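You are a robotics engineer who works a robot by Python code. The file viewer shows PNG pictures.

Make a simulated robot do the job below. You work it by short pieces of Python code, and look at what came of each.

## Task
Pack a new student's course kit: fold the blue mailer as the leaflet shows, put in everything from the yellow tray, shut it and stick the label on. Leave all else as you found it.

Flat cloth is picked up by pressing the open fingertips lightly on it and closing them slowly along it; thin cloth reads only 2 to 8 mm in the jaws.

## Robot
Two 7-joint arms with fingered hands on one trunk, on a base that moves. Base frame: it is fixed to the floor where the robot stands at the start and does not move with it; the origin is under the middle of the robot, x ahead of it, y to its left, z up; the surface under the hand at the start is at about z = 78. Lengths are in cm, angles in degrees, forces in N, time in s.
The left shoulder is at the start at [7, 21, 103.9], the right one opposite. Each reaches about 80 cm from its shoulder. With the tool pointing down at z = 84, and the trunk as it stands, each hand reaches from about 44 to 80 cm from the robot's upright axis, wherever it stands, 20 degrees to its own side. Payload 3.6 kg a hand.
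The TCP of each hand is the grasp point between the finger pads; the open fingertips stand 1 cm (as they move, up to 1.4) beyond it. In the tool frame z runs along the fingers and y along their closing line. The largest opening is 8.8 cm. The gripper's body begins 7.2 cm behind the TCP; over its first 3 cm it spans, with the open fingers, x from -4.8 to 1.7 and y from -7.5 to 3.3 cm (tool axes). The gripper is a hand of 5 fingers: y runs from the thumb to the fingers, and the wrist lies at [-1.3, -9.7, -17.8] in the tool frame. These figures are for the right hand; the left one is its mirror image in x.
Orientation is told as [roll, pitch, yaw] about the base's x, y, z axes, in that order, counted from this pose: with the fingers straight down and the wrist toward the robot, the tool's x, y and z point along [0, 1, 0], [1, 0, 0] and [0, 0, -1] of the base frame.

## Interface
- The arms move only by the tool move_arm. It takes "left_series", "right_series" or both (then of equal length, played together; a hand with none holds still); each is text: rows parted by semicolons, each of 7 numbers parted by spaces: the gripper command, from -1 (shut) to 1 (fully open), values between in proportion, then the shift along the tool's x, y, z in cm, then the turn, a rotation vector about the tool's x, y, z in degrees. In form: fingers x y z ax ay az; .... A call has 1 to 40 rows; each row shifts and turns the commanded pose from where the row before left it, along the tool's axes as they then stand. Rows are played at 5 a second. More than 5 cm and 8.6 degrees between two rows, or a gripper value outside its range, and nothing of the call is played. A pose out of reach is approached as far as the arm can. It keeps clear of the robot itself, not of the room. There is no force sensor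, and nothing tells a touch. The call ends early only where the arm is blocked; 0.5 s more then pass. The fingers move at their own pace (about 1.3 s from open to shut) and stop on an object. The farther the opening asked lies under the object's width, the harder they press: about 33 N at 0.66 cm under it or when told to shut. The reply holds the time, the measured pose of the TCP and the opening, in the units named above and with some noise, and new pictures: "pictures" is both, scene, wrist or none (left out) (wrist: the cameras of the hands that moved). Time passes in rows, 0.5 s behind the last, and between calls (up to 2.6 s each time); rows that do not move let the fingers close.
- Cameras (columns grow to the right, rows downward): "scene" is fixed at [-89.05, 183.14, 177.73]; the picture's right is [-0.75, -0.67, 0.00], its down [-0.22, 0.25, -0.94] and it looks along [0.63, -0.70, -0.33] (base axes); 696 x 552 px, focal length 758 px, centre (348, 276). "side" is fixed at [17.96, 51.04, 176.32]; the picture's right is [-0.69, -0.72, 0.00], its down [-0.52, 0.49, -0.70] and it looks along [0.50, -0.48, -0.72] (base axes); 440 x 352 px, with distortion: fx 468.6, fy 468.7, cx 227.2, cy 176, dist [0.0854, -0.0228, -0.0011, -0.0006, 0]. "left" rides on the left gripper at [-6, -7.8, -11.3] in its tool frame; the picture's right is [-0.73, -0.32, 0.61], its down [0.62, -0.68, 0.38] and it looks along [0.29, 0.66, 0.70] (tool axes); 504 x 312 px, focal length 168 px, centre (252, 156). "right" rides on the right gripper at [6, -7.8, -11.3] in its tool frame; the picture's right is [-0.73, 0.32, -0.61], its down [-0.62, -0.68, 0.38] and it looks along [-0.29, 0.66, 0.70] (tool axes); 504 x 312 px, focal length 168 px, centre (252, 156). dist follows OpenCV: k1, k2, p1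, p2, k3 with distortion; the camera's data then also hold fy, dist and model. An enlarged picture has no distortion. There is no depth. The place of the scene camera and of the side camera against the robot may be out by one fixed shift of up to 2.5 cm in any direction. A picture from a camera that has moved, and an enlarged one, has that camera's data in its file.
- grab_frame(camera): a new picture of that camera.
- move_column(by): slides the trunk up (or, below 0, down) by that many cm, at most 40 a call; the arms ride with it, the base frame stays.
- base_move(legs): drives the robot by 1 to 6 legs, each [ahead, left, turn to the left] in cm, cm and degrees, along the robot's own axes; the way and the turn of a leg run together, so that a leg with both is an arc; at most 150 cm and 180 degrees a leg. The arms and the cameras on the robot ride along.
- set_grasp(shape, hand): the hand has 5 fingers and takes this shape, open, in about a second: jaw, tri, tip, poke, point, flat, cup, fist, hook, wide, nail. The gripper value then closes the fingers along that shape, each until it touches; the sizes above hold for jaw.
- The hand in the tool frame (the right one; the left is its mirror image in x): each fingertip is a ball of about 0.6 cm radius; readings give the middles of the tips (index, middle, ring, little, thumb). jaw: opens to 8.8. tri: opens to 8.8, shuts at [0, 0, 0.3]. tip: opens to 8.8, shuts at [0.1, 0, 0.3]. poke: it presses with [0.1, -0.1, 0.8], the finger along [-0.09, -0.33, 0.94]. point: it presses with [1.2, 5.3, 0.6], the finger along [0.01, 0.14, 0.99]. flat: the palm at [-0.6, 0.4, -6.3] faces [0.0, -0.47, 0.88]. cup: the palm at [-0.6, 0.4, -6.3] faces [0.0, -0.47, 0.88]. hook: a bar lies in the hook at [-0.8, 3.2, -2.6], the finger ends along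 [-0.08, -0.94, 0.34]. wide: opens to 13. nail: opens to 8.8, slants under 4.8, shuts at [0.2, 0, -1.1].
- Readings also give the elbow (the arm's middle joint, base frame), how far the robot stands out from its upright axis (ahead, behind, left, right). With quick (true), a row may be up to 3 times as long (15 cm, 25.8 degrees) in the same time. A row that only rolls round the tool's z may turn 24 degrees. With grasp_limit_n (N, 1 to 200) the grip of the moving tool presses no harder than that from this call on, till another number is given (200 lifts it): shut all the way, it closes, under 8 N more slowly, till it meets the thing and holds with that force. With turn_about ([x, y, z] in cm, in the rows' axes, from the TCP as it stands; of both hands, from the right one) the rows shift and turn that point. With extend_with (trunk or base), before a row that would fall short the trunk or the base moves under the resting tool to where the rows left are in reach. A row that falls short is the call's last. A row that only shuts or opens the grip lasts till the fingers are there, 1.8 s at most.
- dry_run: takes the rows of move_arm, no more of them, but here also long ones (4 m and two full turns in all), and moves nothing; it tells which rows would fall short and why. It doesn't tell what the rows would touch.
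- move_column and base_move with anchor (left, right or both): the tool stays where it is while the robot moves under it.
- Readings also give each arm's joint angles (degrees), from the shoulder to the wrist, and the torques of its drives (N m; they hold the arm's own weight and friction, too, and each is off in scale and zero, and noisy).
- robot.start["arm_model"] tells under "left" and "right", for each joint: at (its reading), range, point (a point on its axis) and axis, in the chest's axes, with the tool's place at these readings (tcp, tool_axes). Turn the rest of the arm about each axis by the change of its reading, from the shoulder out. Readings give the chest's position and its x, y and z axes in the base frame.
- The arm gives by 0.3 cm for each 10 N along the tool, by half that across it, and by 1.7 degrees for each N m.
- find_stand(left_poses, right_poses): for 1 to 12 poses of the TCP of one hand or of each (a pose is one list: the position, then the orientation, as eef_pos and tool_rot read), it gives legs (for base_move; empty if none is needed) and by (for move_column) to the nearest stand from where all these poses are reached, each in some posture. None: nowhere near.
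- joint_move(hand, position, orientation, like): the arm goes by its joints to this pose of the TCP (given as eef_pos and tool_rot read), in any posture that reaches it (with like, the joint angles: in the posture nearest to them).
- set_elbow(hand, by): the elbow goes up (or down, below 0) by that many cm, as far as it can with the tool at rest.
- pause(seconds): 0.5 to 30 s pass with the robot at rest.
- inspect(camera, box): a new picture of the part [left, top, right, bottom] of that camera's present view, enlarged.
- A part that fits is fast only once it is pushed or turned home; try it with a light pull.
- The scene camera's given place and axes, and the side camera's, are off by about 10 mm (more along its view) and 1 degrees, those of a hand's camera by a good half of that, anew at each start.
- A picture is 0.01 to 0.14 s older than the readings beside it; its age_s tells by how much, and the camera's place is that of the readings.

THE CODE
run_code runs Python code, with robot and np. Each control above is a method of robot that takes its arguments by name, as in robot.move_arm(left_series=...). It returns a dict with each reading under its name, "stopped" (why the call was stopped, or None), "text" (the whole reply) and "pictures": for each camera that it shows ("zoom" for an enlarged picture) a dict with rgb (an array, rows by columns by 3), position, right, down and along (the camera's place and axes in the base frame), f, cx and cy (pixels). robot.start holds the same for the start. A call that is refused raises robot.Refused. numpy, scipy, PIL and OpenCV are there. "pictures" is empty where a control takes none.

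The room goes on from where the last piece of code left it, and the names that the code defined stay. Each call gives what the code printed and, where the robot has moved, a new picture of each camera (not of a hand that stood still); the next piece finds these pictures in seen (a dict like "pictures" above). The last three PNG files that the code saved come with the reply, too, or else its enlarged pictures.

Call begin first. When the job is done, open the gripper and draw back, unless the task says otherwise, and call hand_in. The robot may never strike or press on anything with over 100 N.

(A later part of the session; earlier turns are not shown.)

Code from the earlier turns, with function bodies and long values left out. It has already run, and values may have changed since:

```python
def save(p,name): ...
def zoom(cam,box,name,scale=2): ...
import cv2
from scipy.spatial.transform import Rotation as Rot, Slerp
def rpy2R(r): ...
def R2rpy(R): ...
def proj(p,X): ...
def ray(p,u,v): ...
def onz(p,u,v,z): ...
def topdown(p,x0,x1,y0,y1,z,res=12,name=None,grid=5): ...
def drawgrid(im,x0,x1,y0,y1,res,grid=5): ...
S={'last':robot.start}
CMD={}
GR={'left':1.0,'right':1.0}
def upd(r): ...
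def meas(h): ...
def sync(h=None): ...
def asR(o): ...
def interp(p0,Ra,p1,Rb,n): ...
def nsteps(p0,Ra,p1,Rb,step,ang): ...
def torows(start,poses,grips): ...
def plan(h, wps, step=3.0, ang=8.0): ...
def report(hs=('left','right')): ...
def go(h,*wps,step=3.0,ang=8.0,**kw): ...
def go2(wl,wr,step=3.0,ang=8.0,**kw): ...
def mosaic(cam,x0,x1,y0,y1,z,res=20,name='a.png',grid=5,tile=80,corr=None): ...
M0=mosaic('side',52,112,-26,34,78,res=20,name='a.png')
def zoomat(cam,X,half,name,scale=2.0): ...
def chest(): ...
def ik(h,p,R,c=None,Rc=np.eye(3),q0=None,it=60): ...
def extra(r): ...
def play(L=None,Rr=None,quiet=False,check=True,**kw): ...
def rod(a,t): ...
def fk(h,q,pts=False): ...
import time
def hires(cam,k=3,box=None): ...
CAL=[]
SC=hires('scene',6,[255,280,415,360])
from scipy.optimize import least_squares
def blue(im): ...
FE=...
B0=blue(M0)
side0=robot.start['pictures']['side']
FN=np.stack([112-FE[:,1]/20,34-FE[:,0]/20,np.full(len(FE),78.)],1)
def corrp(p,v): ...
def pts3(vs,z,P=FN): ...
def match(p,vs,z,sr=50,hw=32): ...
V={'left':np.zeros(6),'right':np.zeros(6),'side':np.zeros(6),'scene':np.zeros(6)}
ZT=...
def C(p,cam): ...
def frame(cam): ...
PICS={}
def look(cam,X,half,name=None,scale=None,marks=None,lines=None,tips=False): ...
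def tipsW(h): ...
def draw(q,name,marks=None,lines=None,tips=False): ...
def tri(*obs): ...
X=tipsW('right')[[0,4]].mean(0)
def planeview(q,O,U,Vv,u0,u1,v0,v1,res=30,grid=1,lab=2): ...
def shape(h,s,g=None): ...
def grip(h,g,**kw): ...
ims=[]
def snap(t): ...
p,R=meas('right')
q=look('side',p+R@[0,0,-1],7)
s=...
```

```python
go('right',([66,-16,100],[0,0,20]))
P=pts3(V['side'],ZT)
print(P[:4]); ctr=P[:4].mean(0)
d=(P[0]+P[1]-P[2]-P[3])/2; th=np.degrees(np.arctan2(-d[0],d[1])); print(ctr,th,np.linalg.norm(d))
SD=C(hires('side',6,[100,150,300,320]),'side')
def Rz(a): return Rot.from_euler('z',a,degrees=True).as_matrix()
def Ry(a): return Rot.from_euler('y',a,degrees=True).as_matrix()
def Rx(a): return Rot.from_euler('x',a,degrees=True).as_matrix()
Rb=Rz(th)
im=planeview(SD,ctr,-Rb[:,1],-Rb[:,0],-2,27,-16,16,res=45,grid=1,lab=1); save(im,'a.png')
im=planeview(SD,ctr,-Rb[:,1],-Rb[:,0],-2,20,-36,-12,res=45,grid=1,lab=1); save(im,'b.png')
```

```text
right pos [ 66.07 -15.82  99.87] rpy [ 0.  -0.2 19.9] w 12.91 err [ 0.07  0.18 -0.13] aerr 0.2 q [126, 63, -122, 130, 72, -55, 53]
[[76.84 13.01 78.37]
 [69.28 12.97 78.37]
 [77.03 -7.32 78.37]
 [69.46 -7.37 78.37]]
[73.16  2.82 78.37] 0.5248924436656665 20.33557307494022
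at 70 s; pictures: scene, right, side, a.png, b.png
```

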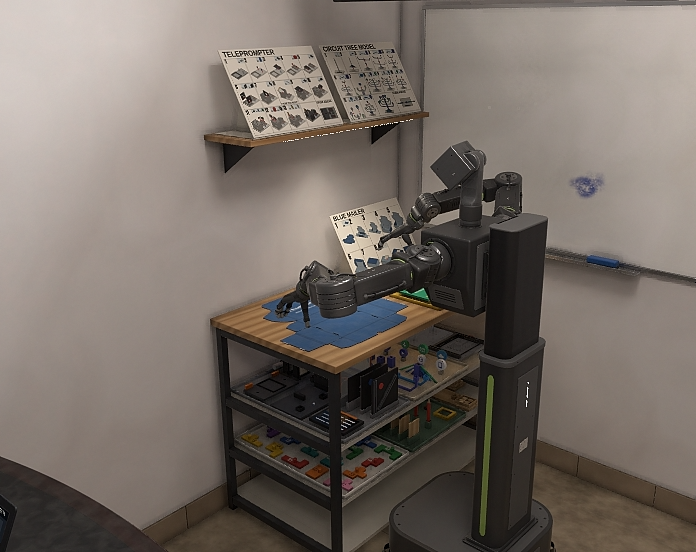

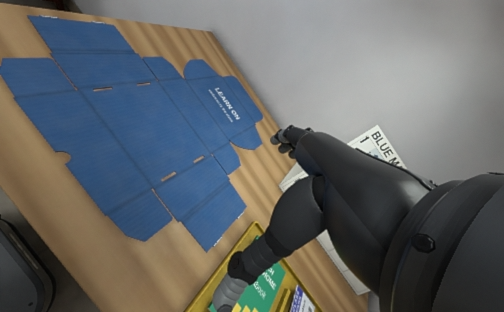

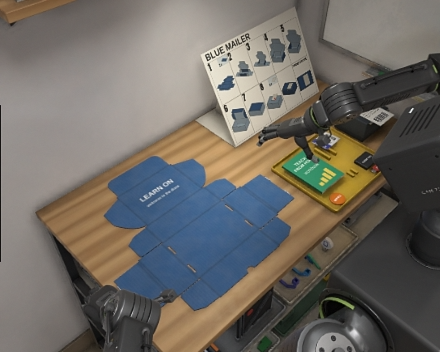

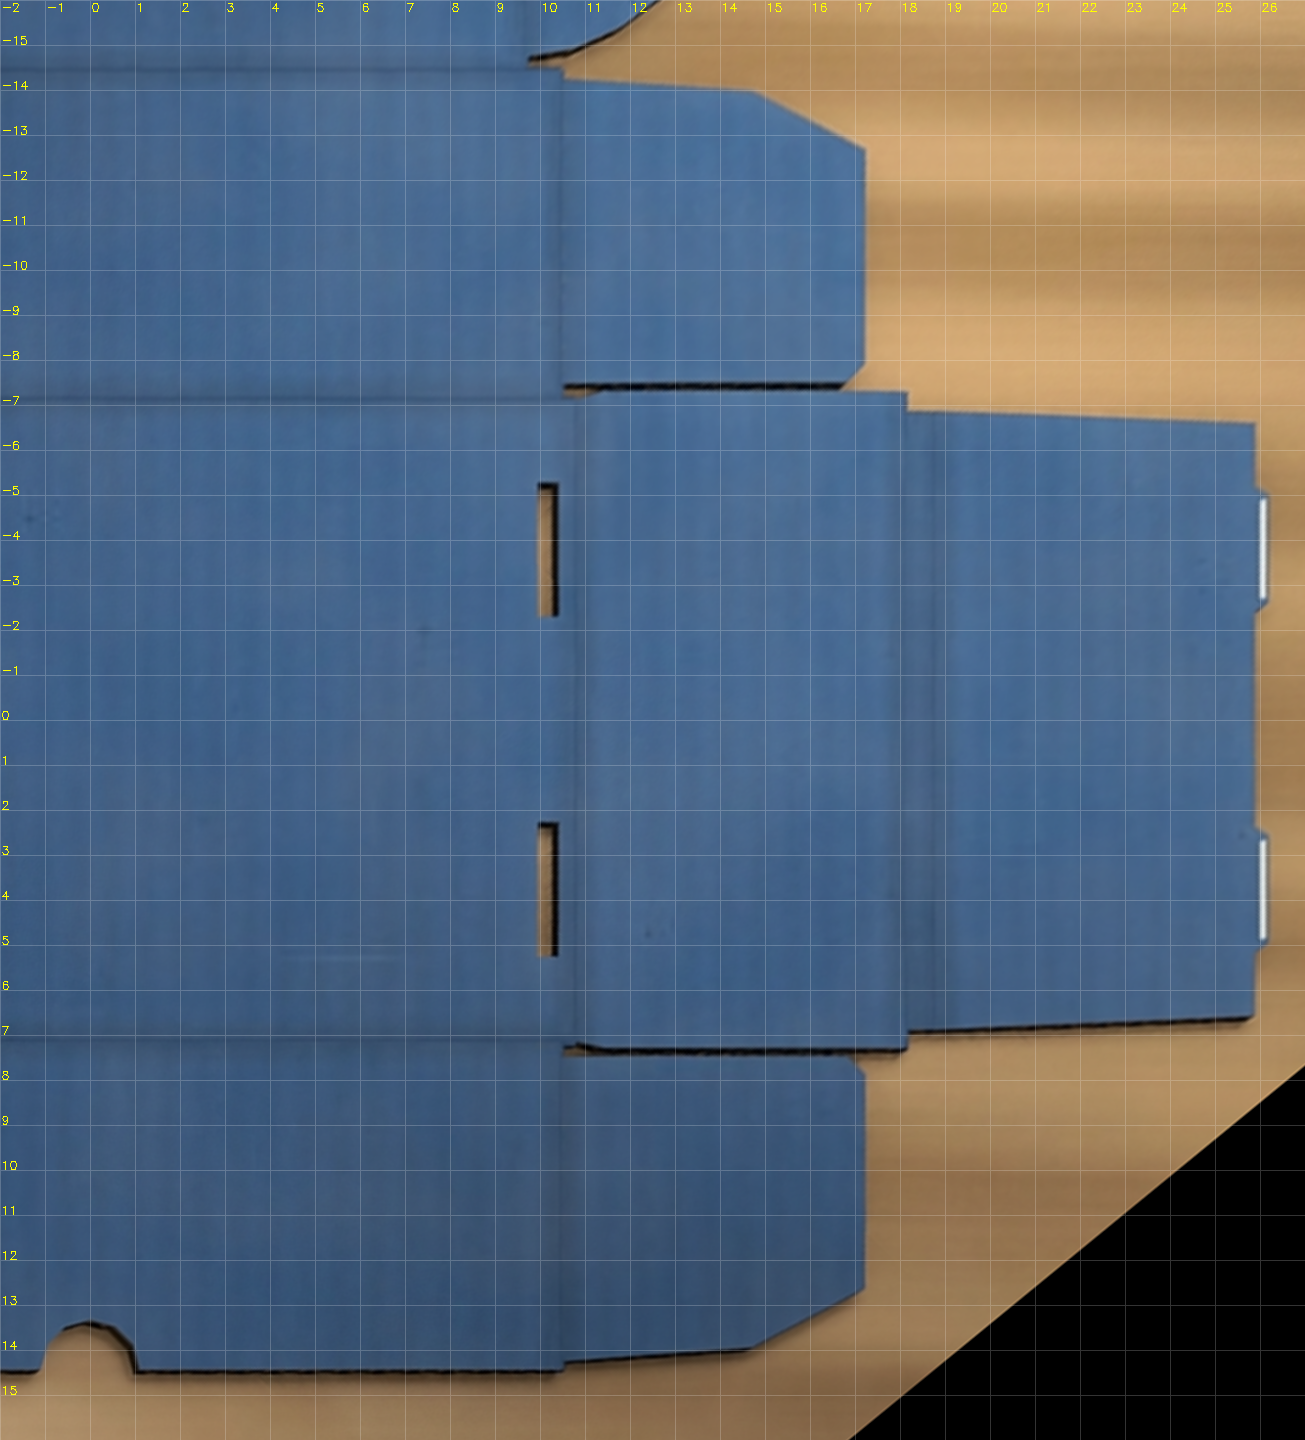

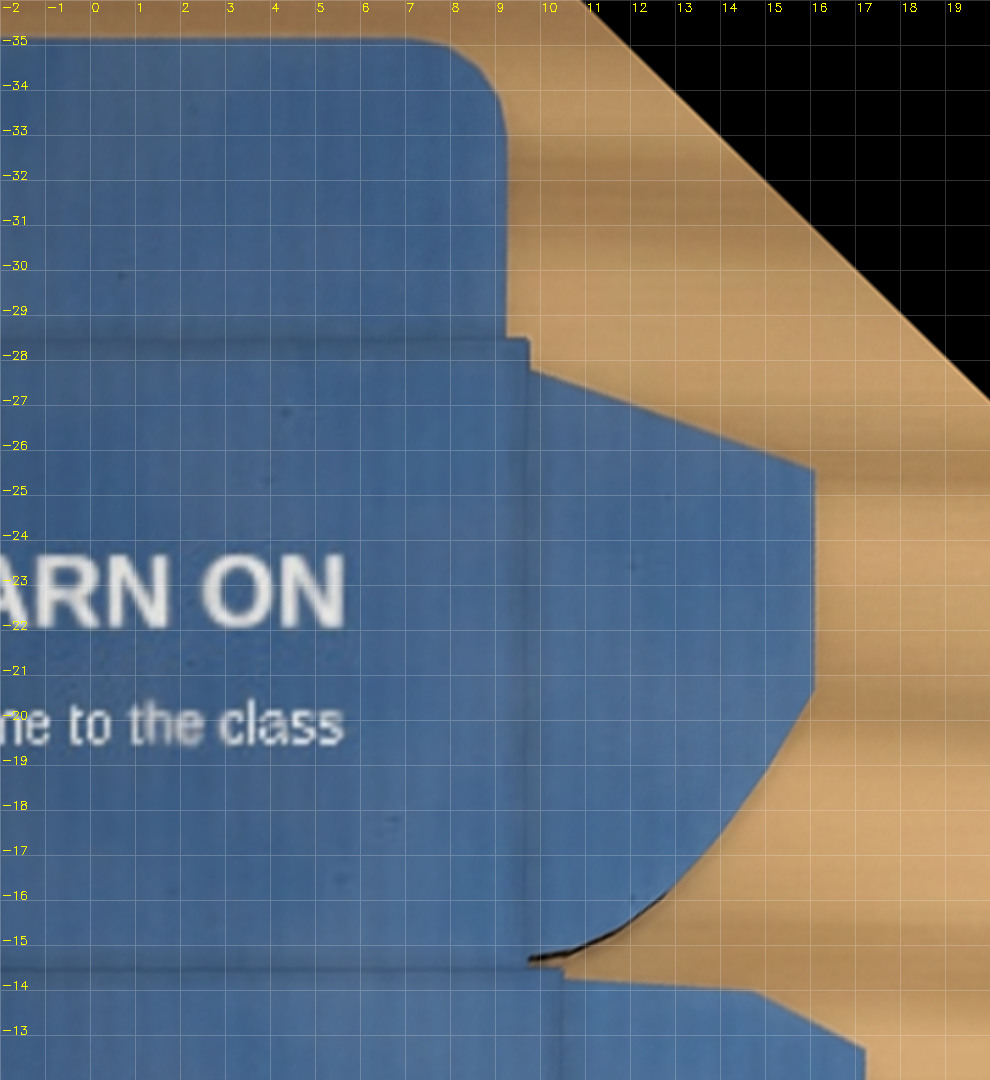

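```python
BOX={'c':np.array([ctr[0],ctr[1],ZT-0.1]),'R':Rz(th)}
ANG={k:0. for k in ['F','B','eFL','eFR','eBL','eBR','SL','SR','TL','TR','IL','IR','lid','tuck','fL','fR']}
def hinge(p,a,ang):
    T=np.eye(4); R=rod(np.array(a,float),np.radians(ang)); T[:3,:3]=R; p=np.array(p,float); T[:3,3]=p-R@p; return T
def frames(A=None,B=None):
    A={**ANG,**(A or {})}; B=B or BOX
    T={}; T0=np.eye(4); T0[:3,:3]=B['R']; T0[:3,3]=B['c']; T['floor']=T0
    T['F']=T0@hinge([-7.15,0,0],[0,1,0],A['F']); T['B']=T0@hinge([7.15,0,0],[0,-1,0],A['B'])
    T['lid']=T['B']@hinge([14.45,0,0],[0,-1,0],A['lid']); T['tuck']=T['lid']@hinge([28.5,0,0],[0,-1,0],A['tuck'])
    for s,n in [(1,'L'),(-1,'R')]:
        for w in 'FB': T['e'+w+n]=T[w]@hinge([0,s*10.5,0],[s,0,0],A['e'+w+n])
        T['S'+n]=T0@hinge([0,s*10.8,0],[s,0,0],A['S'+n]); T['T'+n]=T['S'+n]@hinge([0,s*18.15,0],[s,0,0],A['T'+n]); T['I'+n]=T['T'+n]@hinge([0,s*18.75,0],[s,0,0],A['I'+n])
        T['f'+n]=T['lid']@hinge([0,s*9.75,0],[s,0,0],A['f'+n])
    return T
POLY={'floor':[(-7.15,-10.8),(-7.15,10.8),(7.15,10.8),(7.15,-10.8)],
 'F':[(-7.15,-10.5),(-14.45,-10.5),(-14.45,-1.05),(-13.7,-.75),(-13.4,0),(-13.7,.75),(-14.45,1.05),(-14.45,10.5),(-7.15,10.5)],
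 'B':[(7.15,-10.5),(14.45,-10.5),(14.45,10.5),(7.15,10.5)],'lid':[(14.45,-9.75),(28.5,-9.75),(28.5,9.75),(14.45,9.75)],
 'tuck':[(28.5,-9.25),(33,-9.25),(34.55,-8.65),(35.15,-7.1),(35.15,7.1),(34.55,8.65),(33,9.25),(28.5,9.25)]}
for s,n in [(1,'L'),(-1,'R')]:
    for t,w in [(-1,'F'),(1,'B')]: POLY['e'+w+n]=[(t*a,s*b) for a,b in [(7.5,10.5),(7.5,16.7),(7.9,17.2),(12.65,17.2),(14,14.7),(14.25,10.5)]]
    POLY['S'+n]=[(-7.3,s*10.8),(-7.3,s*18.15),(7.3,s*18.15),(7.3,s*10.8)]
    POLY['T'+n]=[(-6.87,s*18.15),(-6.87,s*18.75),(6.87,s*18.75),(6.87,s*18.15)]
    POLY['I'+n]=[(a,s*b) for a,b in [(-6.85,18.75),(-6.6,25.88),(-5.1,25.88),(-5,26.15),(-2.6,26.15),(-2.5,25.88),(2.5,25.88),(2.6,26.15),(5,26.15),(5.1,25.88),(6.6,25.88),(6.85,18.75)]]
    POLY['f'+n]=[(a,s*b) for a,b in [(14.75,9.75),(14.9,10.7),(15.4,11.8),(16.3,12.9),(17.5,14),(19,15.1),(20.65,16.1),(25.55,16.1),(27.8,9.75)]]
def pp(k,x,y,z=0,A=None,B=None): return (frames(A,B)[k]@[x,y,z,1])[:3]
def bw(x,y,z=0): return BOX['c']+BOX['R']@np.array([x,y,z],float)
def wb(X): return (np.array(X)-BOX['c'])@BOX['R']
def model(A=None,B=None,only=None):
    T=frames(A,B); out=[]
    for k,pl in POLY.items():
        if only and k not in only: continue
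        q=np.array([[a,b,0,1] for a,b in pl+pl[:1]]); out.append((q@T[k].T)[:,:3])
    if not only or 'floor' in only:
      for s in [1,-1]:
        for t in [1,-1]:
            q=np.array([[t*a,s*b,0.1,1] for a,b in [(2.3,9.95),(5.25,9.95),(5.25,10.4),(2.3,10.4),(2.3,9.95)]]); out.append((q@T['floor'].T)[:,:3])
    return out
def settle(h=None,n=2):
    hs=[h] if h else ['left','right']; acc={k:[] for k in hs}
    for i in range(n):
        upd(robot.pause(seconds=0.5))
        for k in hs: acc[k].append(meas(k))
    return {k:(np.mean([a for a,_ in acc[k]],0),Rot.from_matrix([b for _,b in acc[k]]).mean().as_matrix()) for k in hs}
def fsync(h=None):
    for k,v in settle(h).items(): CMD[k]=v
def at(X,ori,tip): 
    R=asR(ori); return np.array(X,float)-R@np.array(tip,float),R
shape('left','poke'); print(S['last']['left_fingertips'])
tipL=np.array(S['last']['left_fingertips'][0])
oL=[0,0,-45]
go('left',at(bw(3,5,8),oL,tipL)); go('left',at(bw(3,5,2),oL,tipL)); fsync('left')
for z in [1.2,1.0,0.85,0.7,0.55,0.4,0.25]:
    go('left',at(bw(3,5,z),oL,tipL),quiet=True); m=settle('left')['left']
    print(z,(m[0]-CMD['left'][0]).round(2),wb(tipsW('left')[0]),S['last']['left_fingertips'][0],S['last']['left_joint torques'])
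```

```text
[[-0.2, 0.35, 0.3], [0.69, -0.21, -3.59], [2.1, -0.53, -4.14], [3.26, -0.69, -4.75], [-1.11, 0.1, -3.18]]
left pos [76.18  8.19 86.45] rpy [  0.2   0.2 -45.2] w 0.0 err [ 0.18 -0.05 -0.12] aerr 0.3 q [98, 32, -119, 96, 76, -31, 29]
left pos [76.16  8.32 80.48] rpy [  0.1   0.2 -45.2] w 0.0 err [ 0.16  0.08 -0.09] aerr 0.3 q [91, 29, -120, 91, 69, -26, 33]
1.2 [-0.02  0.11 -0.01] [2.68 5.39 1.23] [-0.22, -0.06, 0.26] [14.54, -0.81, 5.56, -1.45, 0.15, 0.41, 0.05]
1.0 [-0.05 -0.1  -0.02] [2.64 5.18 1.02] [-0.22, -0.06, 0.26] [14.63, -0.53, 5.48, -1.37, 0.18, 0.34, 0.02]
0.85 [-0.09  0.03 -0.12] [2.62 5.31 0.77] [-0.22, -0.06, 0.26] [14.45, -0.59, 5.54, -1.53, 0.17, 0.41, 0.01]
0.7 [0.09 0.   0.03] [2.79 5.28 0.77] [-0.22, -0.06, 0.26] [14.62, -0.63, 5.43, -1.69, 0.17, 0.39, 0.01]
0.55 [0.04 0.07 0.12] [2.58 5.45 0.79] [-0.22, -0.11, 0.14] [14.57, -0.83, 5.36, -1.3, 0.23, 0.36, 0.0]
0.4 [-0.09  0.09  0.22] [2.53 5.42 0.76] [-0.24, -0.15, 0.18] [12.73, -0.63, 3.96, -0.96, 0.3, 0.1, -0.04]
0.25 [-0.13  0.13  0.37] [2.49 5.46 0.74] [-0.24, -0.15, 0.18] [11.0, -0.73, 2.99, -1.79, 0.09, -0.07, -0.06]
at 88 s; pictures: scene, left, side
```

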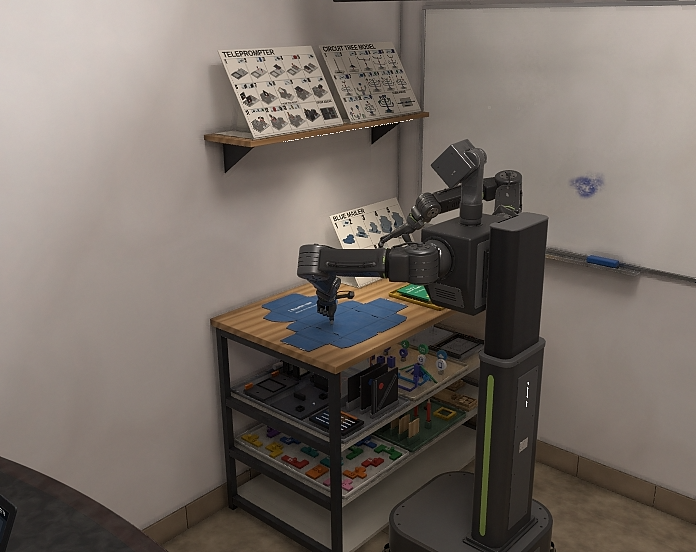

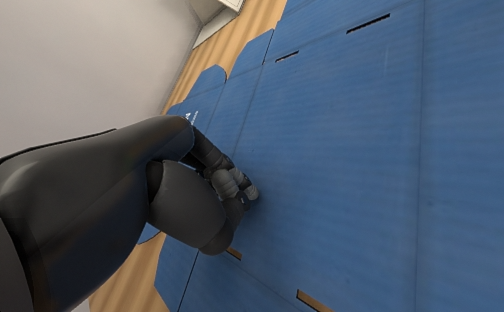

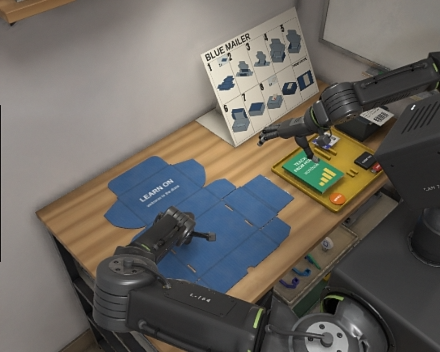

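```python
def dry(h,*wps,step=5,ang=8.5):
    rows=torows(CMD[h],*plan(h,wps,step,ang))
    if len(rows)>40: rows=torows(CMD[h],*plan(h,wps,15,25))[:40]
    d=robot.dry_run(**{h+'_series':'; '.join(rows)})
    s=[v for k,v in d.items() if 'short' in k]; print('dry',h,len(rows),s if s else 'ok'); return not s
shape('right','nail',0.0); upd(robot.pause(seconds=0.5)); print(S['last']['right_fingertips'])
thR=np.array([0.02,-2.87,-1.14])
oR=[0,-8,20]
w=[at(bw(-16.5,-6,8),oR,thR),at(bw(-16,-6,1.5),oR,thR)]
if dry('right',*w):
    go('right',*w); fsync('right')
    for z in [0.9,0.75,0.6,0.45,0.3]:
        go('right',at(bw(-15.6,-6,z),oR,thR),quiet=True); m=settle('right',1)['right']
        print(z,(m[0]-CMD['right'][0]).round(2),wb(tipsW('right')[4]),S['last']['right_fingertips'][4],S['last']['right_joint torques'])
    look('side',bw(-14,-6,1),5,'a',tips=True); look('right',bw(-14,-6,0),4,'b',tips=True)
```

```text
[[0.05, 2.81, -1.0], [-0.7, -0.27, -3.95], [-2.08, -0.54, -4.6], [-3.12, -0.63, -5.23], [0.11, -2.8, -1.12]]
dry right 7 ok
right pos [60.1  -2.15 78.88] rpy [ 0.2 -8.1 19.8] w 4.26 err [ 0.06  0.17 -0.16] aerr 0.3 q [82, 33, -126, 129, 8, -69, 106]
0.9 [-0.09  0.02  0.05] [-15.65  -5.86   0.93] [0.11, -2.8, -1.12] [12.21, 0.35, 4.0, 1.12, -0.66, -0.19, 0.05]
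0.75 [ 0.04 -0.02 -0.01] [-15.52  -5.9    0.72] [0.11, -2.8, -1.12] [12.18, 0.2, 3.95, 1.06, -0.65, -0.17, 0.07]
0.6 [0.03 0.01 0.02] [-15.53  -5.87   0.6 ] [0.11, -2.8, -1.12] [12.15, 0.37, 4.05, 1.15, -0.66, -0.19, 0.06]
0.45 [ 0.03 -0.09  0.07] [-15.61  -6.     0.49] [0.11, -2.88, -1.12] [12.14, -0.21, 4.06, 1.01, -0.64, -0.17, 0.06]
0.3 [ 0.02 -0.05  0.15] [-15.52  -6.03   0.39] [0.01, -2.82, -1.07] [11.18, 0.04, 3.61, 0.24, -0.51, -0.27, 0.04]
at 101 s; pictures: scene, right, side, a.png, b.png
```

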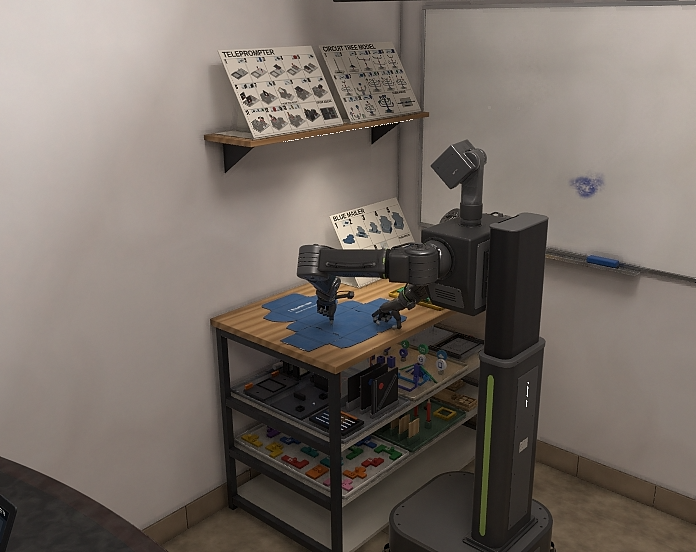

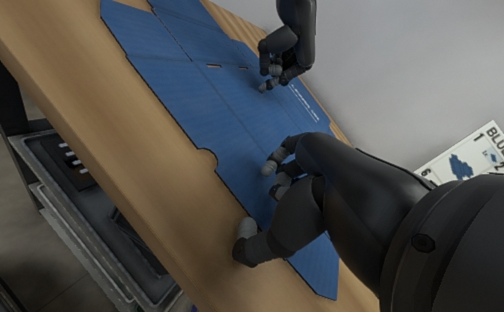

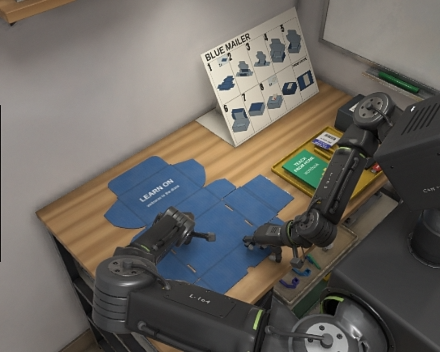

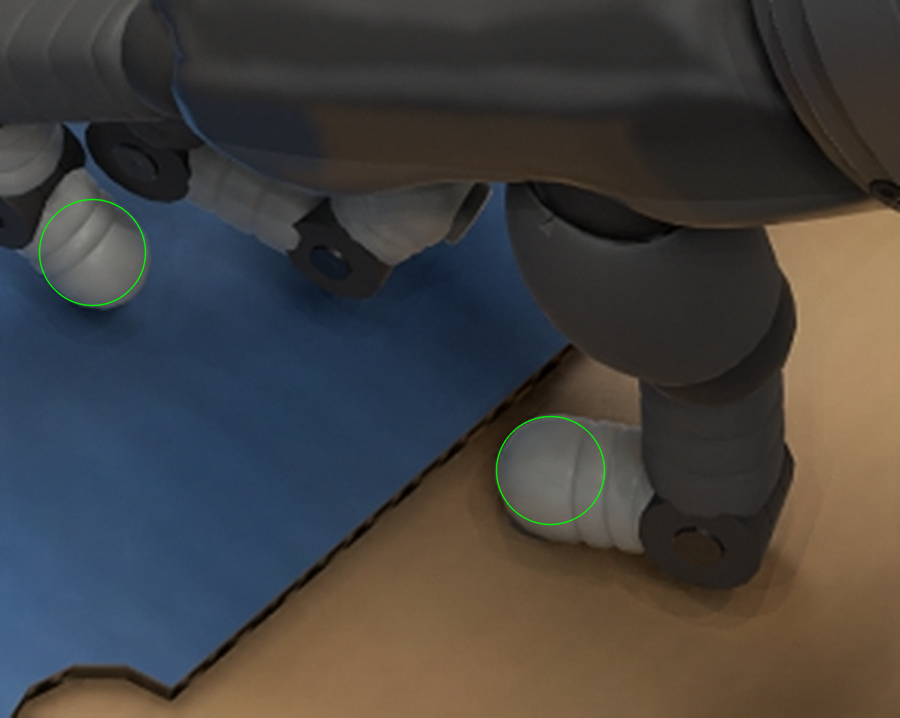

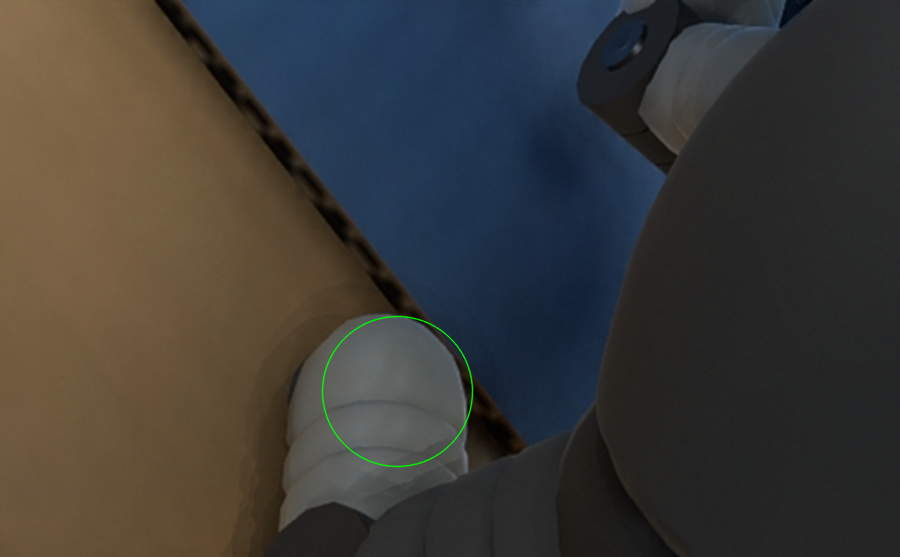

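```python
ims=[]
for x in [-15.0,-14.7,-14.4,-14.1]:
    go('right',at(bw(x,-6,0.33),oR,thR),quiet=True,step=0.2); m=settle('right',1)['right']
    print(x,(m[0]-CMD['right'][0]).round(2),wb(tipsW('right')[4]),S['last']['right_fingertips'][4],S['last']['right_joint torques'])
    ims.append(draw(look('right',bw(-14,-4,0),5,scale=1.3),None,lines=model()))
save(np.vstack([np.hstack(ims[:2]),np.hstack(ims[2:])]),'a.png')
```

```text
-15.0 [0.   0.05 0.11] [-15.06  -6.     0.46] [-0.01, -2.94, -1.18] [12.32, 0.31, 3.74, 1.03, -0.25, -0.1, 0.01]
-14.7 [0.04 0.02 0.08] [-14.87  -5.94   0.37] [0.12, -3.06, -1.13] [12.26, 0.05, 4.27, 0.51, -0.85, -0.15, 0.09]
-14.4 [-0.09 -0.09  0.04] [-14.49  -6.05   0.3 ] [0.05, -2.87, -1.07] [13.4, 0.73, 4.23, 0.16, -0.79, -0.42, 0.0]
-14.1 [-0.01 -0.04  0.13] [-14.14  -6.1    0.48] [-0.03, -2.91, -1.17] [13.73, 0.65, 4.95, -0.51, -1.59, -0.45, 0.06]
at 107 s; pictures: scene, right, side, a.png
```

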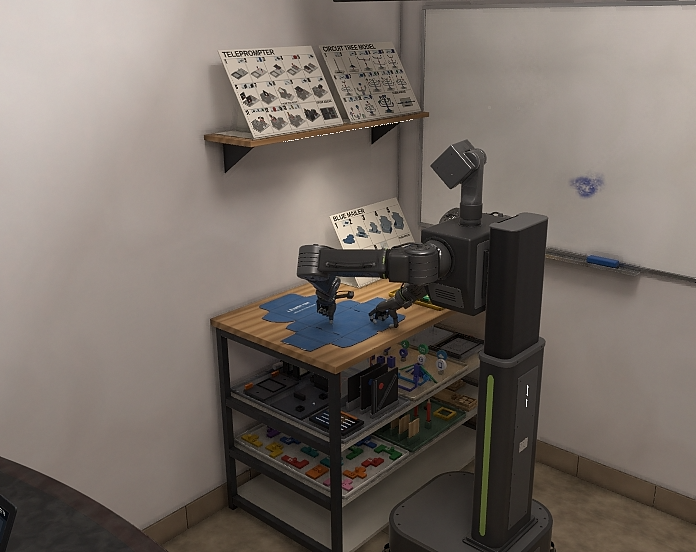

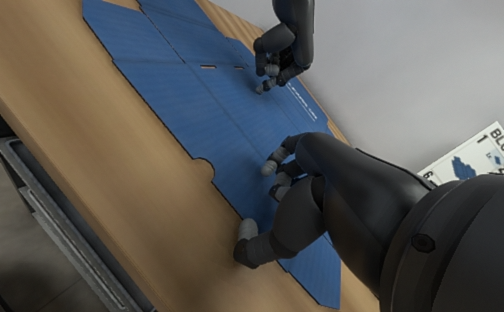

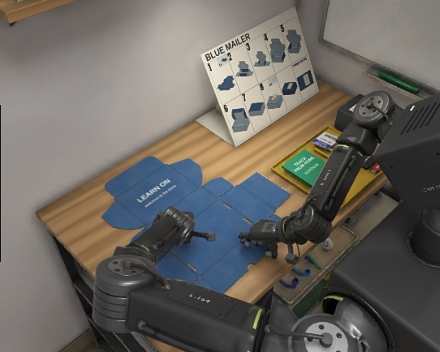

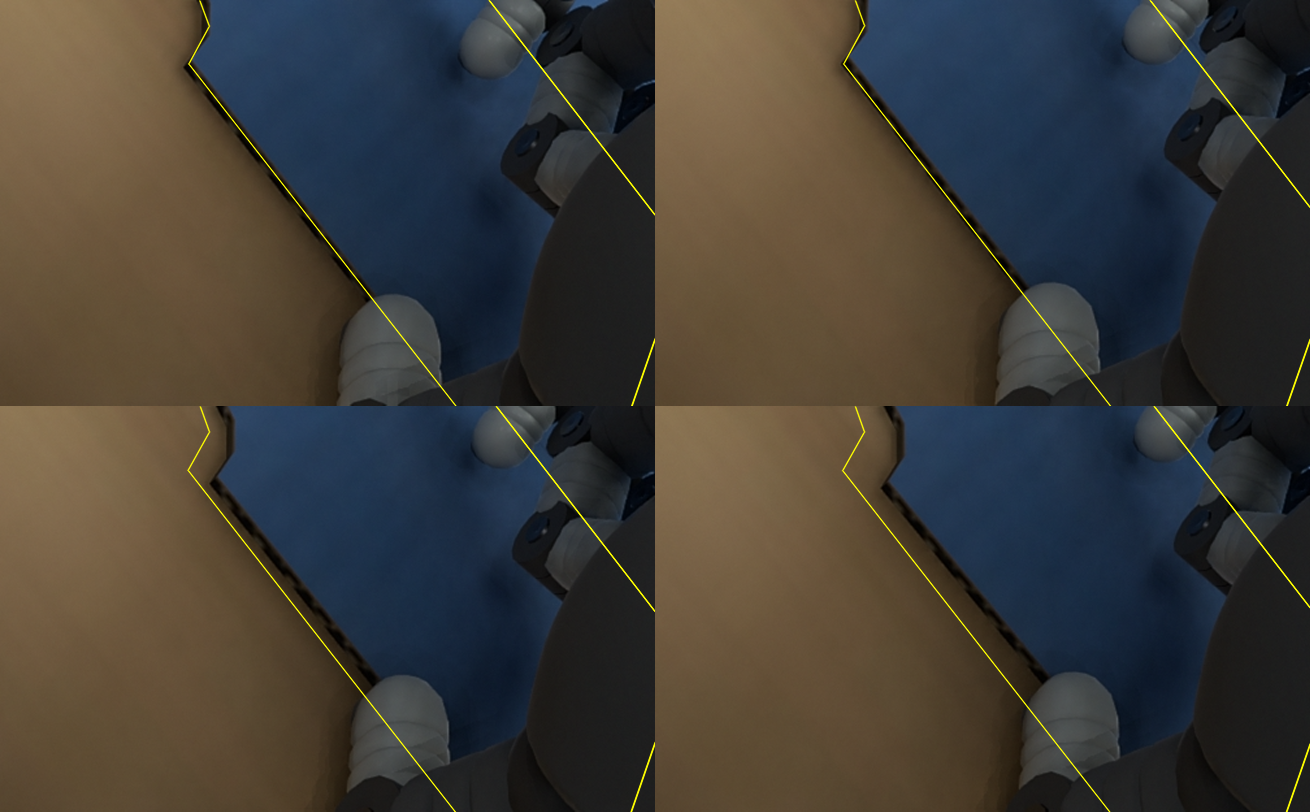

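```python
go('right',at(bw(-15.6,-6,0.6),oR,thR),at(bw(-16,-6,2),oR,thR),quiet=True)
from scipy.ndimage import map_coordinates
from scipy.optimize import minimize
SLOTS=[[(t*a,s*b) for a,b in [(2.3,9.95),(5.25,9.95),(5.25,10.4),(2.3,10.4)]] for s in [1,-1] for t in [1,-1]]
def rast(pls):
    m=np.zeros((800,800),np.uint8)
    for pl in pls: cv2.fillPoly(m,[np.round((np.array(pl)+40)*10*8).astype(np.int32)],1,shift=3)
    return m
PM={k:rast([pl]) for k,pl in POLY.items()}
PMe={k:cv2.erode(m,np.ones((3,3),np.uint8)) for k,m in PM.items()}
ALLM=rast(list(POLY.values()))&~rast(SLOTS)
def lk(m,xy):
    ij=np.clip(np.round((xy+40)*10).astype(int),0,799); return m[ij[:,1],ij[:,0]]>0
SAMP={}
for k,pl in POLY.items():
    P_=[];N_=[];Fr=[]
    for j,poly in enumerate([pl]+(SLOTS if k=='floor' else [])):
        poly=np.array(poly,float)
        for a,b in zip(poly,np.roll(poly,-1,0)):
            L=np.linalg.norm(b-a); n=max(1,int(L/(0.35 if j==0 else 0.15))); t=(np.arange(n)+.5)/n; p=a+t[:,None]*(b-a); nn=np.array([(b-a)[1],-(b-a)[0]])/L
            if j==0:
                if lk(PM[k],p+0.25*nn).mean()>lk(PM[k],p-0.25*nn).mean(): nn=-nn
            elif np.dot(poly.mean(0)-a,nn)<0: nn=-nn
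            P_.append(p); N_.append(np.tile(nn,(n,1)))
    P_=np.vstack(P_);N_=np.vstack(N_); SAMP[k]=(P_,N_)
HINGE={'F':(0,-7.15),'B':(0,7.15),'lid':(0,14.45),'tuck':(0,28.5)}
for s,n in [(1,'L'),(-1,'R')]:
    HINGE.update({'eF'+n:(1,s*10.5),'eB'+n:(1,s*10.5),'S'+n:(1,s*10.8),'T'+n:(1,s*18.15),'I'+n:(1,s*18.75),'f'+n:(1,s*9.75)})
PARENT={'F':'floor','B':'floor','lid':'B','tuck':'lid'}
for n in 'LR': PARENT.update({'eF'+n:'F','eB'+n:'B','S'+n:'floor','T'+n:'S'+n,'I'+n:'T'+n,'f'+n:'lid'})
def desc(k): 
    o=[k]
    for c,p in PARENT.items():
        if p==k: o+=desc(c)
    return o
def prep(q):
    if 'lab' not in q:
        q['lab']=cv2.GaussianBlur(cv2.cvtColor(q['rgb'].astype(np.float32)/255,cv2.COLOR_RGB2Lab),(0,0),1.0)
    return q
def score(pics,parts,A=None,B=None,d=0.12):
    T=frames(A,B); tot=0; Ti={k:np.linalg.inv(t) for k,t in T.items()}; AA={**ANG,**(A or {})}
    for q in pics:
        prep(q); o=q['position']; Xs=[];Ns=[];K=[]
        for k in parts:
            p,n=SAMP[k]; keep=np.ones(len(p),bool)
            for c in [k]+[c for c in PARENT if PARENT[c]==k]:
                if c in HINGE and (abs(AA[c])<25 or c==k): keep&=~((abs(p[:,HINGE[c][0]]-HINGE[c][1])<0.02)&(lk(PM[c],p+0.2*n) if c!=k else True))
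            p=p[keep];n=n[keep]
            sg=np.sign((Ti[k]@np.r_[o,1])[2])
            Xs.append((np.c_[p,np.full(len(p),0.1*sg),np.ones(len(p))]@T[k].T)[:,:3]); Ns.append(n@T[k][:3,:2].T); K+=[k]*len(p)
        X=np.vstack(Xs);N=np.vstack(Ns);K=np.array(K); vis=np.ones(len(X),bool)
        for k in T:
            ol=(Ti[k]@np.r_[o,1])[:3]; xl=X@Ti[k][:3,:3].T+Ti[k][:3,3]
            with np.errstate(all='ignore'): t=ol[2]/(ol[2]-xl[:,2])
            m=(t>0)&(t<1)&(abs(xl[:,2])>0.15)&(K!=k)
            if m.any(): vis[m]&=~lk(PMe[k],ol[:2]+t[m,None]*(xl[m,:2]-ol[:2]))
        X=X[vis];N=N[vis]
        if not len(X): continue
        u0=proj(q,X); du=proj(q,X+N*d)-u0; l=np.linalg.norm(du,axis=1)[:,None]; du=du/np.maximum(l,1e-6)*np.maximum(l,1.5)
        H,W=q['lab'].shape[:2]; ok=(u0[:,0]>3)&(u0[:,0]<W-3)&(u0[:,1]>3)&(u0[:,1]<H-3)
        if not ok.any(): continue
        def samp(u): 
            u=(u[ok]-.5).astype(np.float32); return cv2.remap(q['lab'],u[:,0:1],u[:,1:2],cv2.INTER_LINEAR,borderMode=cv2.BORDER_REPLICATE)[:,0]
        ci=samp(u0-du); co=samp(u0+du); c0=samp(u0)
        bl=np.clip((-ci[:,2]-5)/6,0,1); e=np.linalg.norm(ci-co,axis=1)
        gray=np.clip((np.hypot(co[:,1],co[:,2]))/8,0.5,1)
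        tot+=(bl*gray*e/(e+10)).sum()
    return tot
def mkB(x,y,t): return {'c':np.array([x,y,ZT-0.1]),'R':Rz(t)}
def bpose(): return np.array([BOX['c'][0],BOX['c'][1],np.degrees(np.arctan2(BOX['R'][1,0],BOX['R'][0,0]))])
def fitpose(pics,parts=None,rng_=(1.5,1.5,5)):
    parts=parts or list(POLY); v=bpose()
    for d,sc in [(0.8,1),(0.35,0.35),(0.12,0.1)]:
        f=lambda w:-score(pics,parts,None,mkB(*w),d)
        sim=np.vstack([v,v+np.diag(np.array(rng_)*sc)])
        s=minimize(f,v,method='Nelder-Mead',options=dict(initial_simplex=sim,xatol=0.01,fatol=0.05,maxfev=150)); v=s.x
    BOX.update(mkB(*v)); print('pose',v,'score %.0f'%-s.fun); return v
def fitang(pics,k,lo,hi,parts=None,st=1.5,set_=True):
    parts=parts or desc(k); a=np.arange(lo,hi+.1,st); sc=np.array([score(pics,parts,{k:x},None,0.25) for x in a])
    b=a[sc.argmax()]; a2=np.arange(b-2.5,b+2.6,0.5); s2=[score(pics,parts,{k:x},None,0.12) for x in a2]; b=float(a2[np.argmax(s2)])
    far=sc[abs(a-b)>7]; print(k,'= %.1f (score %.0f, next %.0f)'%(b,sc.max(),far.max() if len(far) else 0))
    if set_: ANG[k]=b
    return b
def view(cam,X=None,half=30,k=None):
    p=frame(cam); H,W=p['rgb'].shape[:2]
    if cam in('left','right'): 
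        if k is None or k==1: 
            q=p; q['rgb']=cv2.resize(q['rgb'],None,fx=2,fy=2,interpolation=cv2.INTER_CUBIC)
            for n in ['f','cx','cy']: q[n]=q[n]*2
            return q
        return C(hires(cam,k),cam)
    return look(cam,bw(5,0,3) if X is None else X,half,scale=2 if cam=='side' else 1.4)
t0=time.time(); q=view('side',half=36); fitpose([q]); print(time.time()-t0); draw(q,'a.png',lines=model());
```

```text
pose [73.63  2.76  2.4 ] score 319
2.7460577487945557
at 108 s; pictures: scene, right, side, a.png
```

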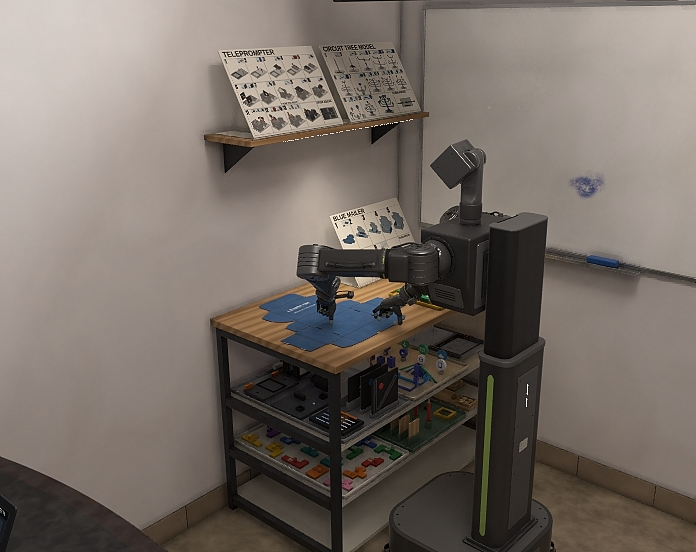

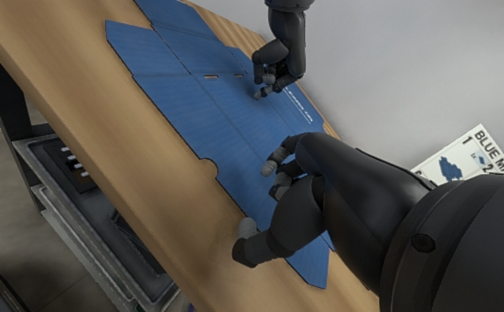

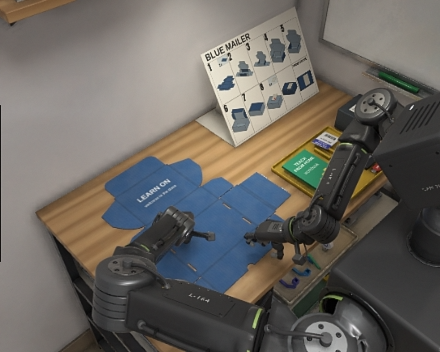

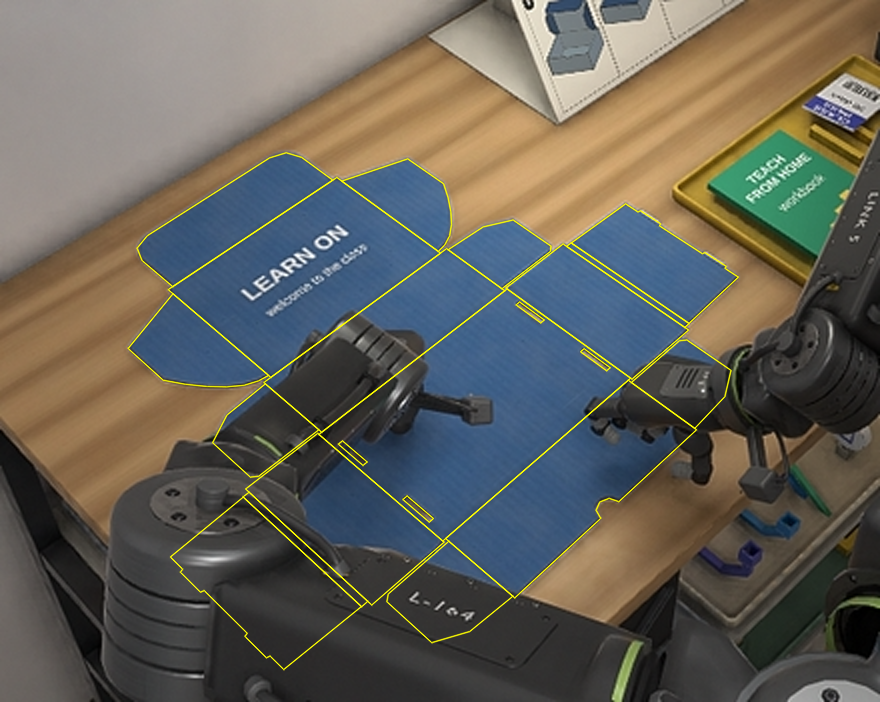

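```python
def up(h,dz,**kw): go(h,(CMD[h][0]+[0,0,dz],None),quiet=True,**kw)
def bori(o): return BOX['R']@rpy2R(o)
def info(h,f=0):
    print(h,'err',(meas(h)[0]-CMD[h][0]).round(2),'tip',wb(tipsW(h)[f]),S['last'][h+'_fingertips'][f],'tau',S['last'][h+'_joint torques'])
up('left',4); shape('left','jaw'); upd(robot.pause(seconds=0.5)); print(S['last']['left_fingertips'])
oL=bori([0,-1.2,-65])
go('left',(bw(2.5,4.5,3),oL),(bw(2.5,4.5,1.6),oL)); fsync('left')
for z in [1.0,0.8,0.6,0.4]:
    go('left',(bw(2.5,4.5,z),oL),quiet=True); upd(robot.pause(seconds=0.5)); info('left',1); print(wb(tipsW('left'))[:,2])
```

```text
[[-0.48, 4.77, 0.29], [0.9, 4.99, 0.4], [2.29, 5.05, 0.07], [3.59, 4.83, -1.61], [0.02, -5.0, 0.1]]
left pos [75.88  7.41 79.8 ] rpy [  0.   -1.  -62.3] w 8.72 err [-0.06  0.05 -0.07] aerr 0.4 q [85, 29, -115, 83, 99, -25, -15]
left err [0.   0.06 0.08] tip [5.46 0.43 0.81] [0.9, 4.99, 0.4] tau [14.66, -0.32, 5.6, -1.39, 0.3, 0.52, 0.02]
[0.91 0.81 1.15 2.82 0.85]
left err [0.01 0.04 0.13] tip [5.47 0.41 0.66] [0.9, 4.99, 0.4] tau [13.88, -0.28, 5.19, -1.21, 0.26, 0.43, 0.04]
[0.76 0.66 1.   2.67 0.7 ]
left err [0.08 0.   0.1 ] tip [5.58 0.36 0.44] [0.94, 5.02, 0.39] tau [13.93, -0.75, 4.16, -1.52, 0.14, 0.24, 0.02]
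[0.53 0.44 0.77 2.44 0.49]
left err [0.08 0.02 0.3 ] tip [5.58 0.37 0.48] [0.94, 5.02, 0.39] tau [11.74, -0.07, 3.64, -1.34, 0.16, 0.09, 0.0]
[0.57 0.48 0.81 2.48 0.46]
at 118 s; pictures: scene, left, side
```

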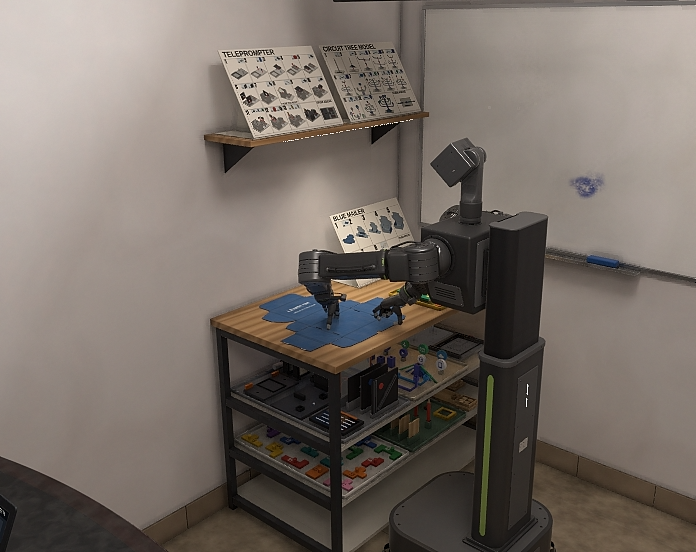

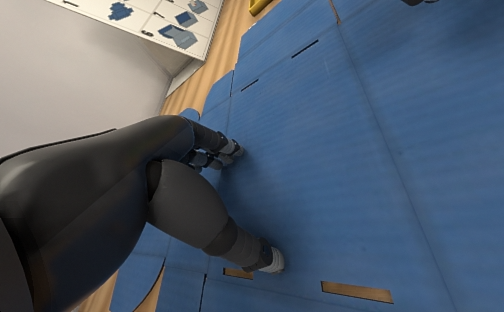

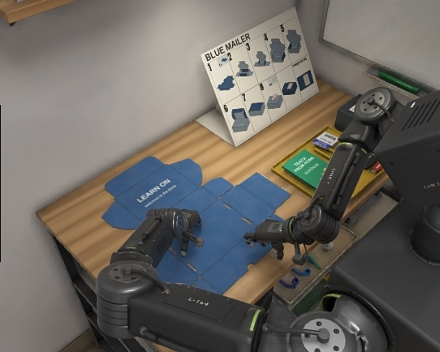

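```python
oR=bori([0,-8,10])
go('right',at(bw(-15.8,-6,1.5),oR,thR),quiet=True); fsync('right')
go('right',at(bw(-15.5,-6,0.33),oR,thR),quiet=True,step=0.5)
ims=[]
for x,z in [(-14.7,0.33),(-14.4,0.33),(-14.35,0.7),(-14.3,1.2),(-14.1,1.9),(-13.8,2.8)]:
    go('right',at(bw(x,-6,z),oR,thR),quiet=True,step=0.2); upd(robot.pause(seconds=0.5)); info('right',4)
    ims.append(draw(look('right',bw(-14,-4,0.5),5,scale=0.9),None,lines=model()))
save(np.vstack([np.hstack(ims[:3]),np.hstack(ims[3:])]),'a.png')
```

```text
right err [-0.15 -0.13  0.08] tip [-14.89  -6.05   0.35] [0.11, -2.91, -1.07] tau [12.48, 0.25, 4.05, -0.01, -0.83, -0.2, 0.07]
right err [-0.2  -0.02  0.11] tip [-14.63  -5.99   0.4 ] [0.06, -2.91, -1.1] tau [13.6, 0.29, 4.84, -0.32, -1.56, -0.13, 0.15]
right err [-0.14 -0.03 -0.07] tip [-14.45  -6.05   0.71] [0.0, -2.83, -1.21] tau [13.7, 0.49, 5.04, 0.15, -1.38, -0.28, 0.12]
right err [ 0.05 -0.05 -0.04] tip [-14.28  -6.07   1.24] [0.01, -2.9, -1.22] tau [12.53, 0.02, 4.1, 0.88, -0.66, -0.19, 0.06]
right err [ 0.04  0.02 -0.02] tip [-14.09  -6.01   1.96] [0.01, -2.9, -1.22] tau [12.5, 0.13, 4.19, 0.87, -0.66, -0.18, 0.06]
right err [-0.1   0.03 -0.19] tip [-13.93  -5.98   2.69] [0.01, -2.9, -1.22] tau [12.56, 0.09, 4.19, 0.74, -0.65, -0.18, 0.06]
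at 144 s; pictures: scene, right, side, a.png
```

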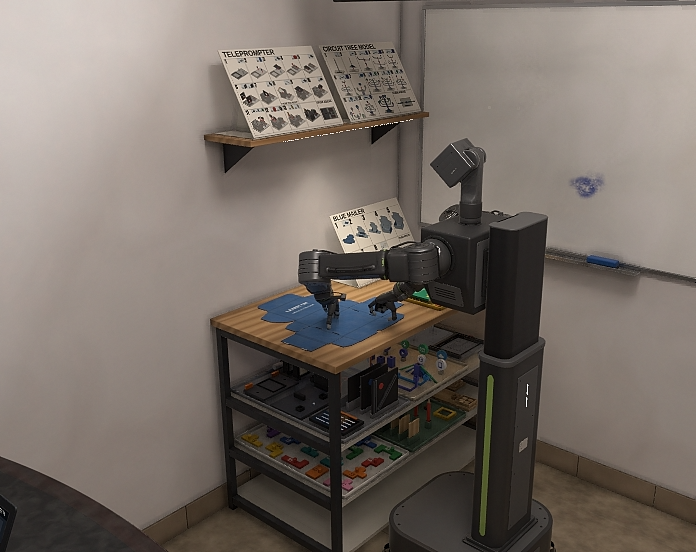

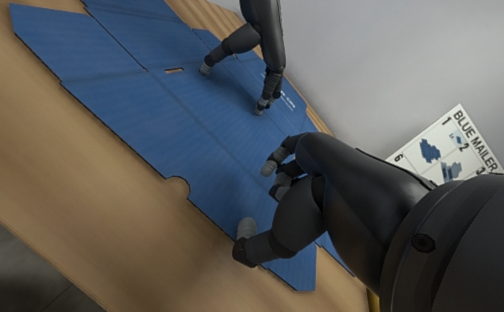

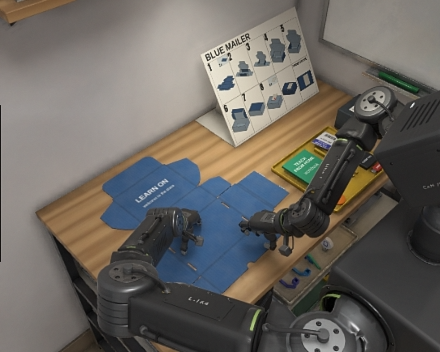

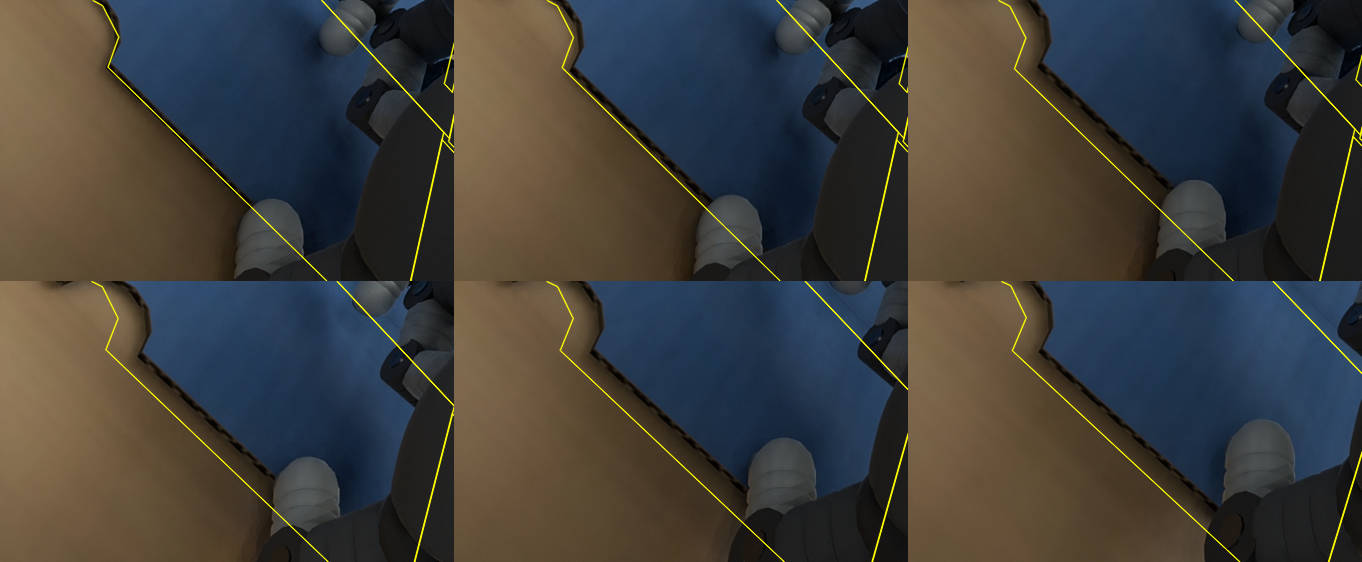

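```python
go('right',at(bw(-16,-6,2),oR,thR),quiet=True)
for z in [0.1,-0.15]:
    go('left',(CMD['left'][0]*[1,1,0]+[0,0,bw(0,0,z)[2]],None),quiet=True); upd(robot.pause(seconds=0.5)); info('left',1); print(S['last']['left_fingertips'][4])
q=view('side',half=36); fitpose([q])
oR=bori([0,-8,10])
go('right',at(bw(-15.8,-5,1.5),oR,thR),quiet=True); fsync('right')
go('right',at(bw(-15.5,-5,0.33),oR,thR),quiet=True,step=0.5)
ims=[]
for x,z in [(-14.7,0.33),(-14.35,0.33),(-14.3,0.7),(-14.25,1.2),(-14.05,1.9),(-13.75,2.8)]:
    go('right',at(bw(x,-5,z),oR,thR),quiet=True,step=0.15); info('right',4)
    ims.append(draw(look('right',bw(-14,-3,0.5),5,scale=0.9),None,lines=model()))
save(np.vstack([np.hstack(ims[:3]),np.hstack(ims[3:])]),'a.png')
```

```text
left err [0.17 0.08 0.78] tip [5.59 0.44 0.67] [0.88, 4.97, 0.34] tau [7.97, -0.46, 0.07, -1.01, 0.21, -0.72, -0.01]
[-0.14, -4.83, 0.14]
left err [0.19 0.05 1.05] tip [5.61 0.41 0.72] [0.88, 4.97, 0.34] tau [4.72, -1.23, -1.34, -1.4, 0.13, -1.12, -0.05]
[-0.14, -4.83, 0.14]
pose [73.99  2.72  3.53] score 300
right err [-0.1  -0.06  0.05] tip [-14.84  -4.92   0.4 ] [0.16, -2.88, -1.16] tau [12.25, 0.56, 3.98, -0.01, -0.83, -0.11, 0.04]
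right err [-0.28 -0.08  0.14] tip [-14.61  -5.13   0.42] [-0.05, -2.87, -1.07] tau [13.59, 1.24, 3.91, -1.74, -1.09, -0.4, 0.01]
right err [-0.14 -0.2  -0.25] tip [-14.48  -5.12   0.36] [0.1, -2.9, -1.05] tau [15.51, 0.78, 6.2, -1.14, -2.37, -0.56, 0.19]
right err [-0.18 -0.17 -0.3 ] tip [-14.4   -5.13   0.93] [0.05, -2.82, -1.16] tau [16.07, -0.03, 6.44, -0.24, -2.17, -0.22, 0.23]
right err [-0.2  -0.19 -0.37] tip [-14.26  -5.13   1.52] [0.08, -2.86, -1.13] tau [15.98, -0.02, 6.49, -0.5, -2.09, -0.23, 0.22]
right err [-0.18 -0.19 -0.22] tip [-13.8   -5.25   2.62] [-0.07, -2.74, -1.16] tau [16.79, 0.51, 6.82, -1.17, -2.41, -0.37, 0.19]
at 174 s; pictures: scene, right, side, a.png
```

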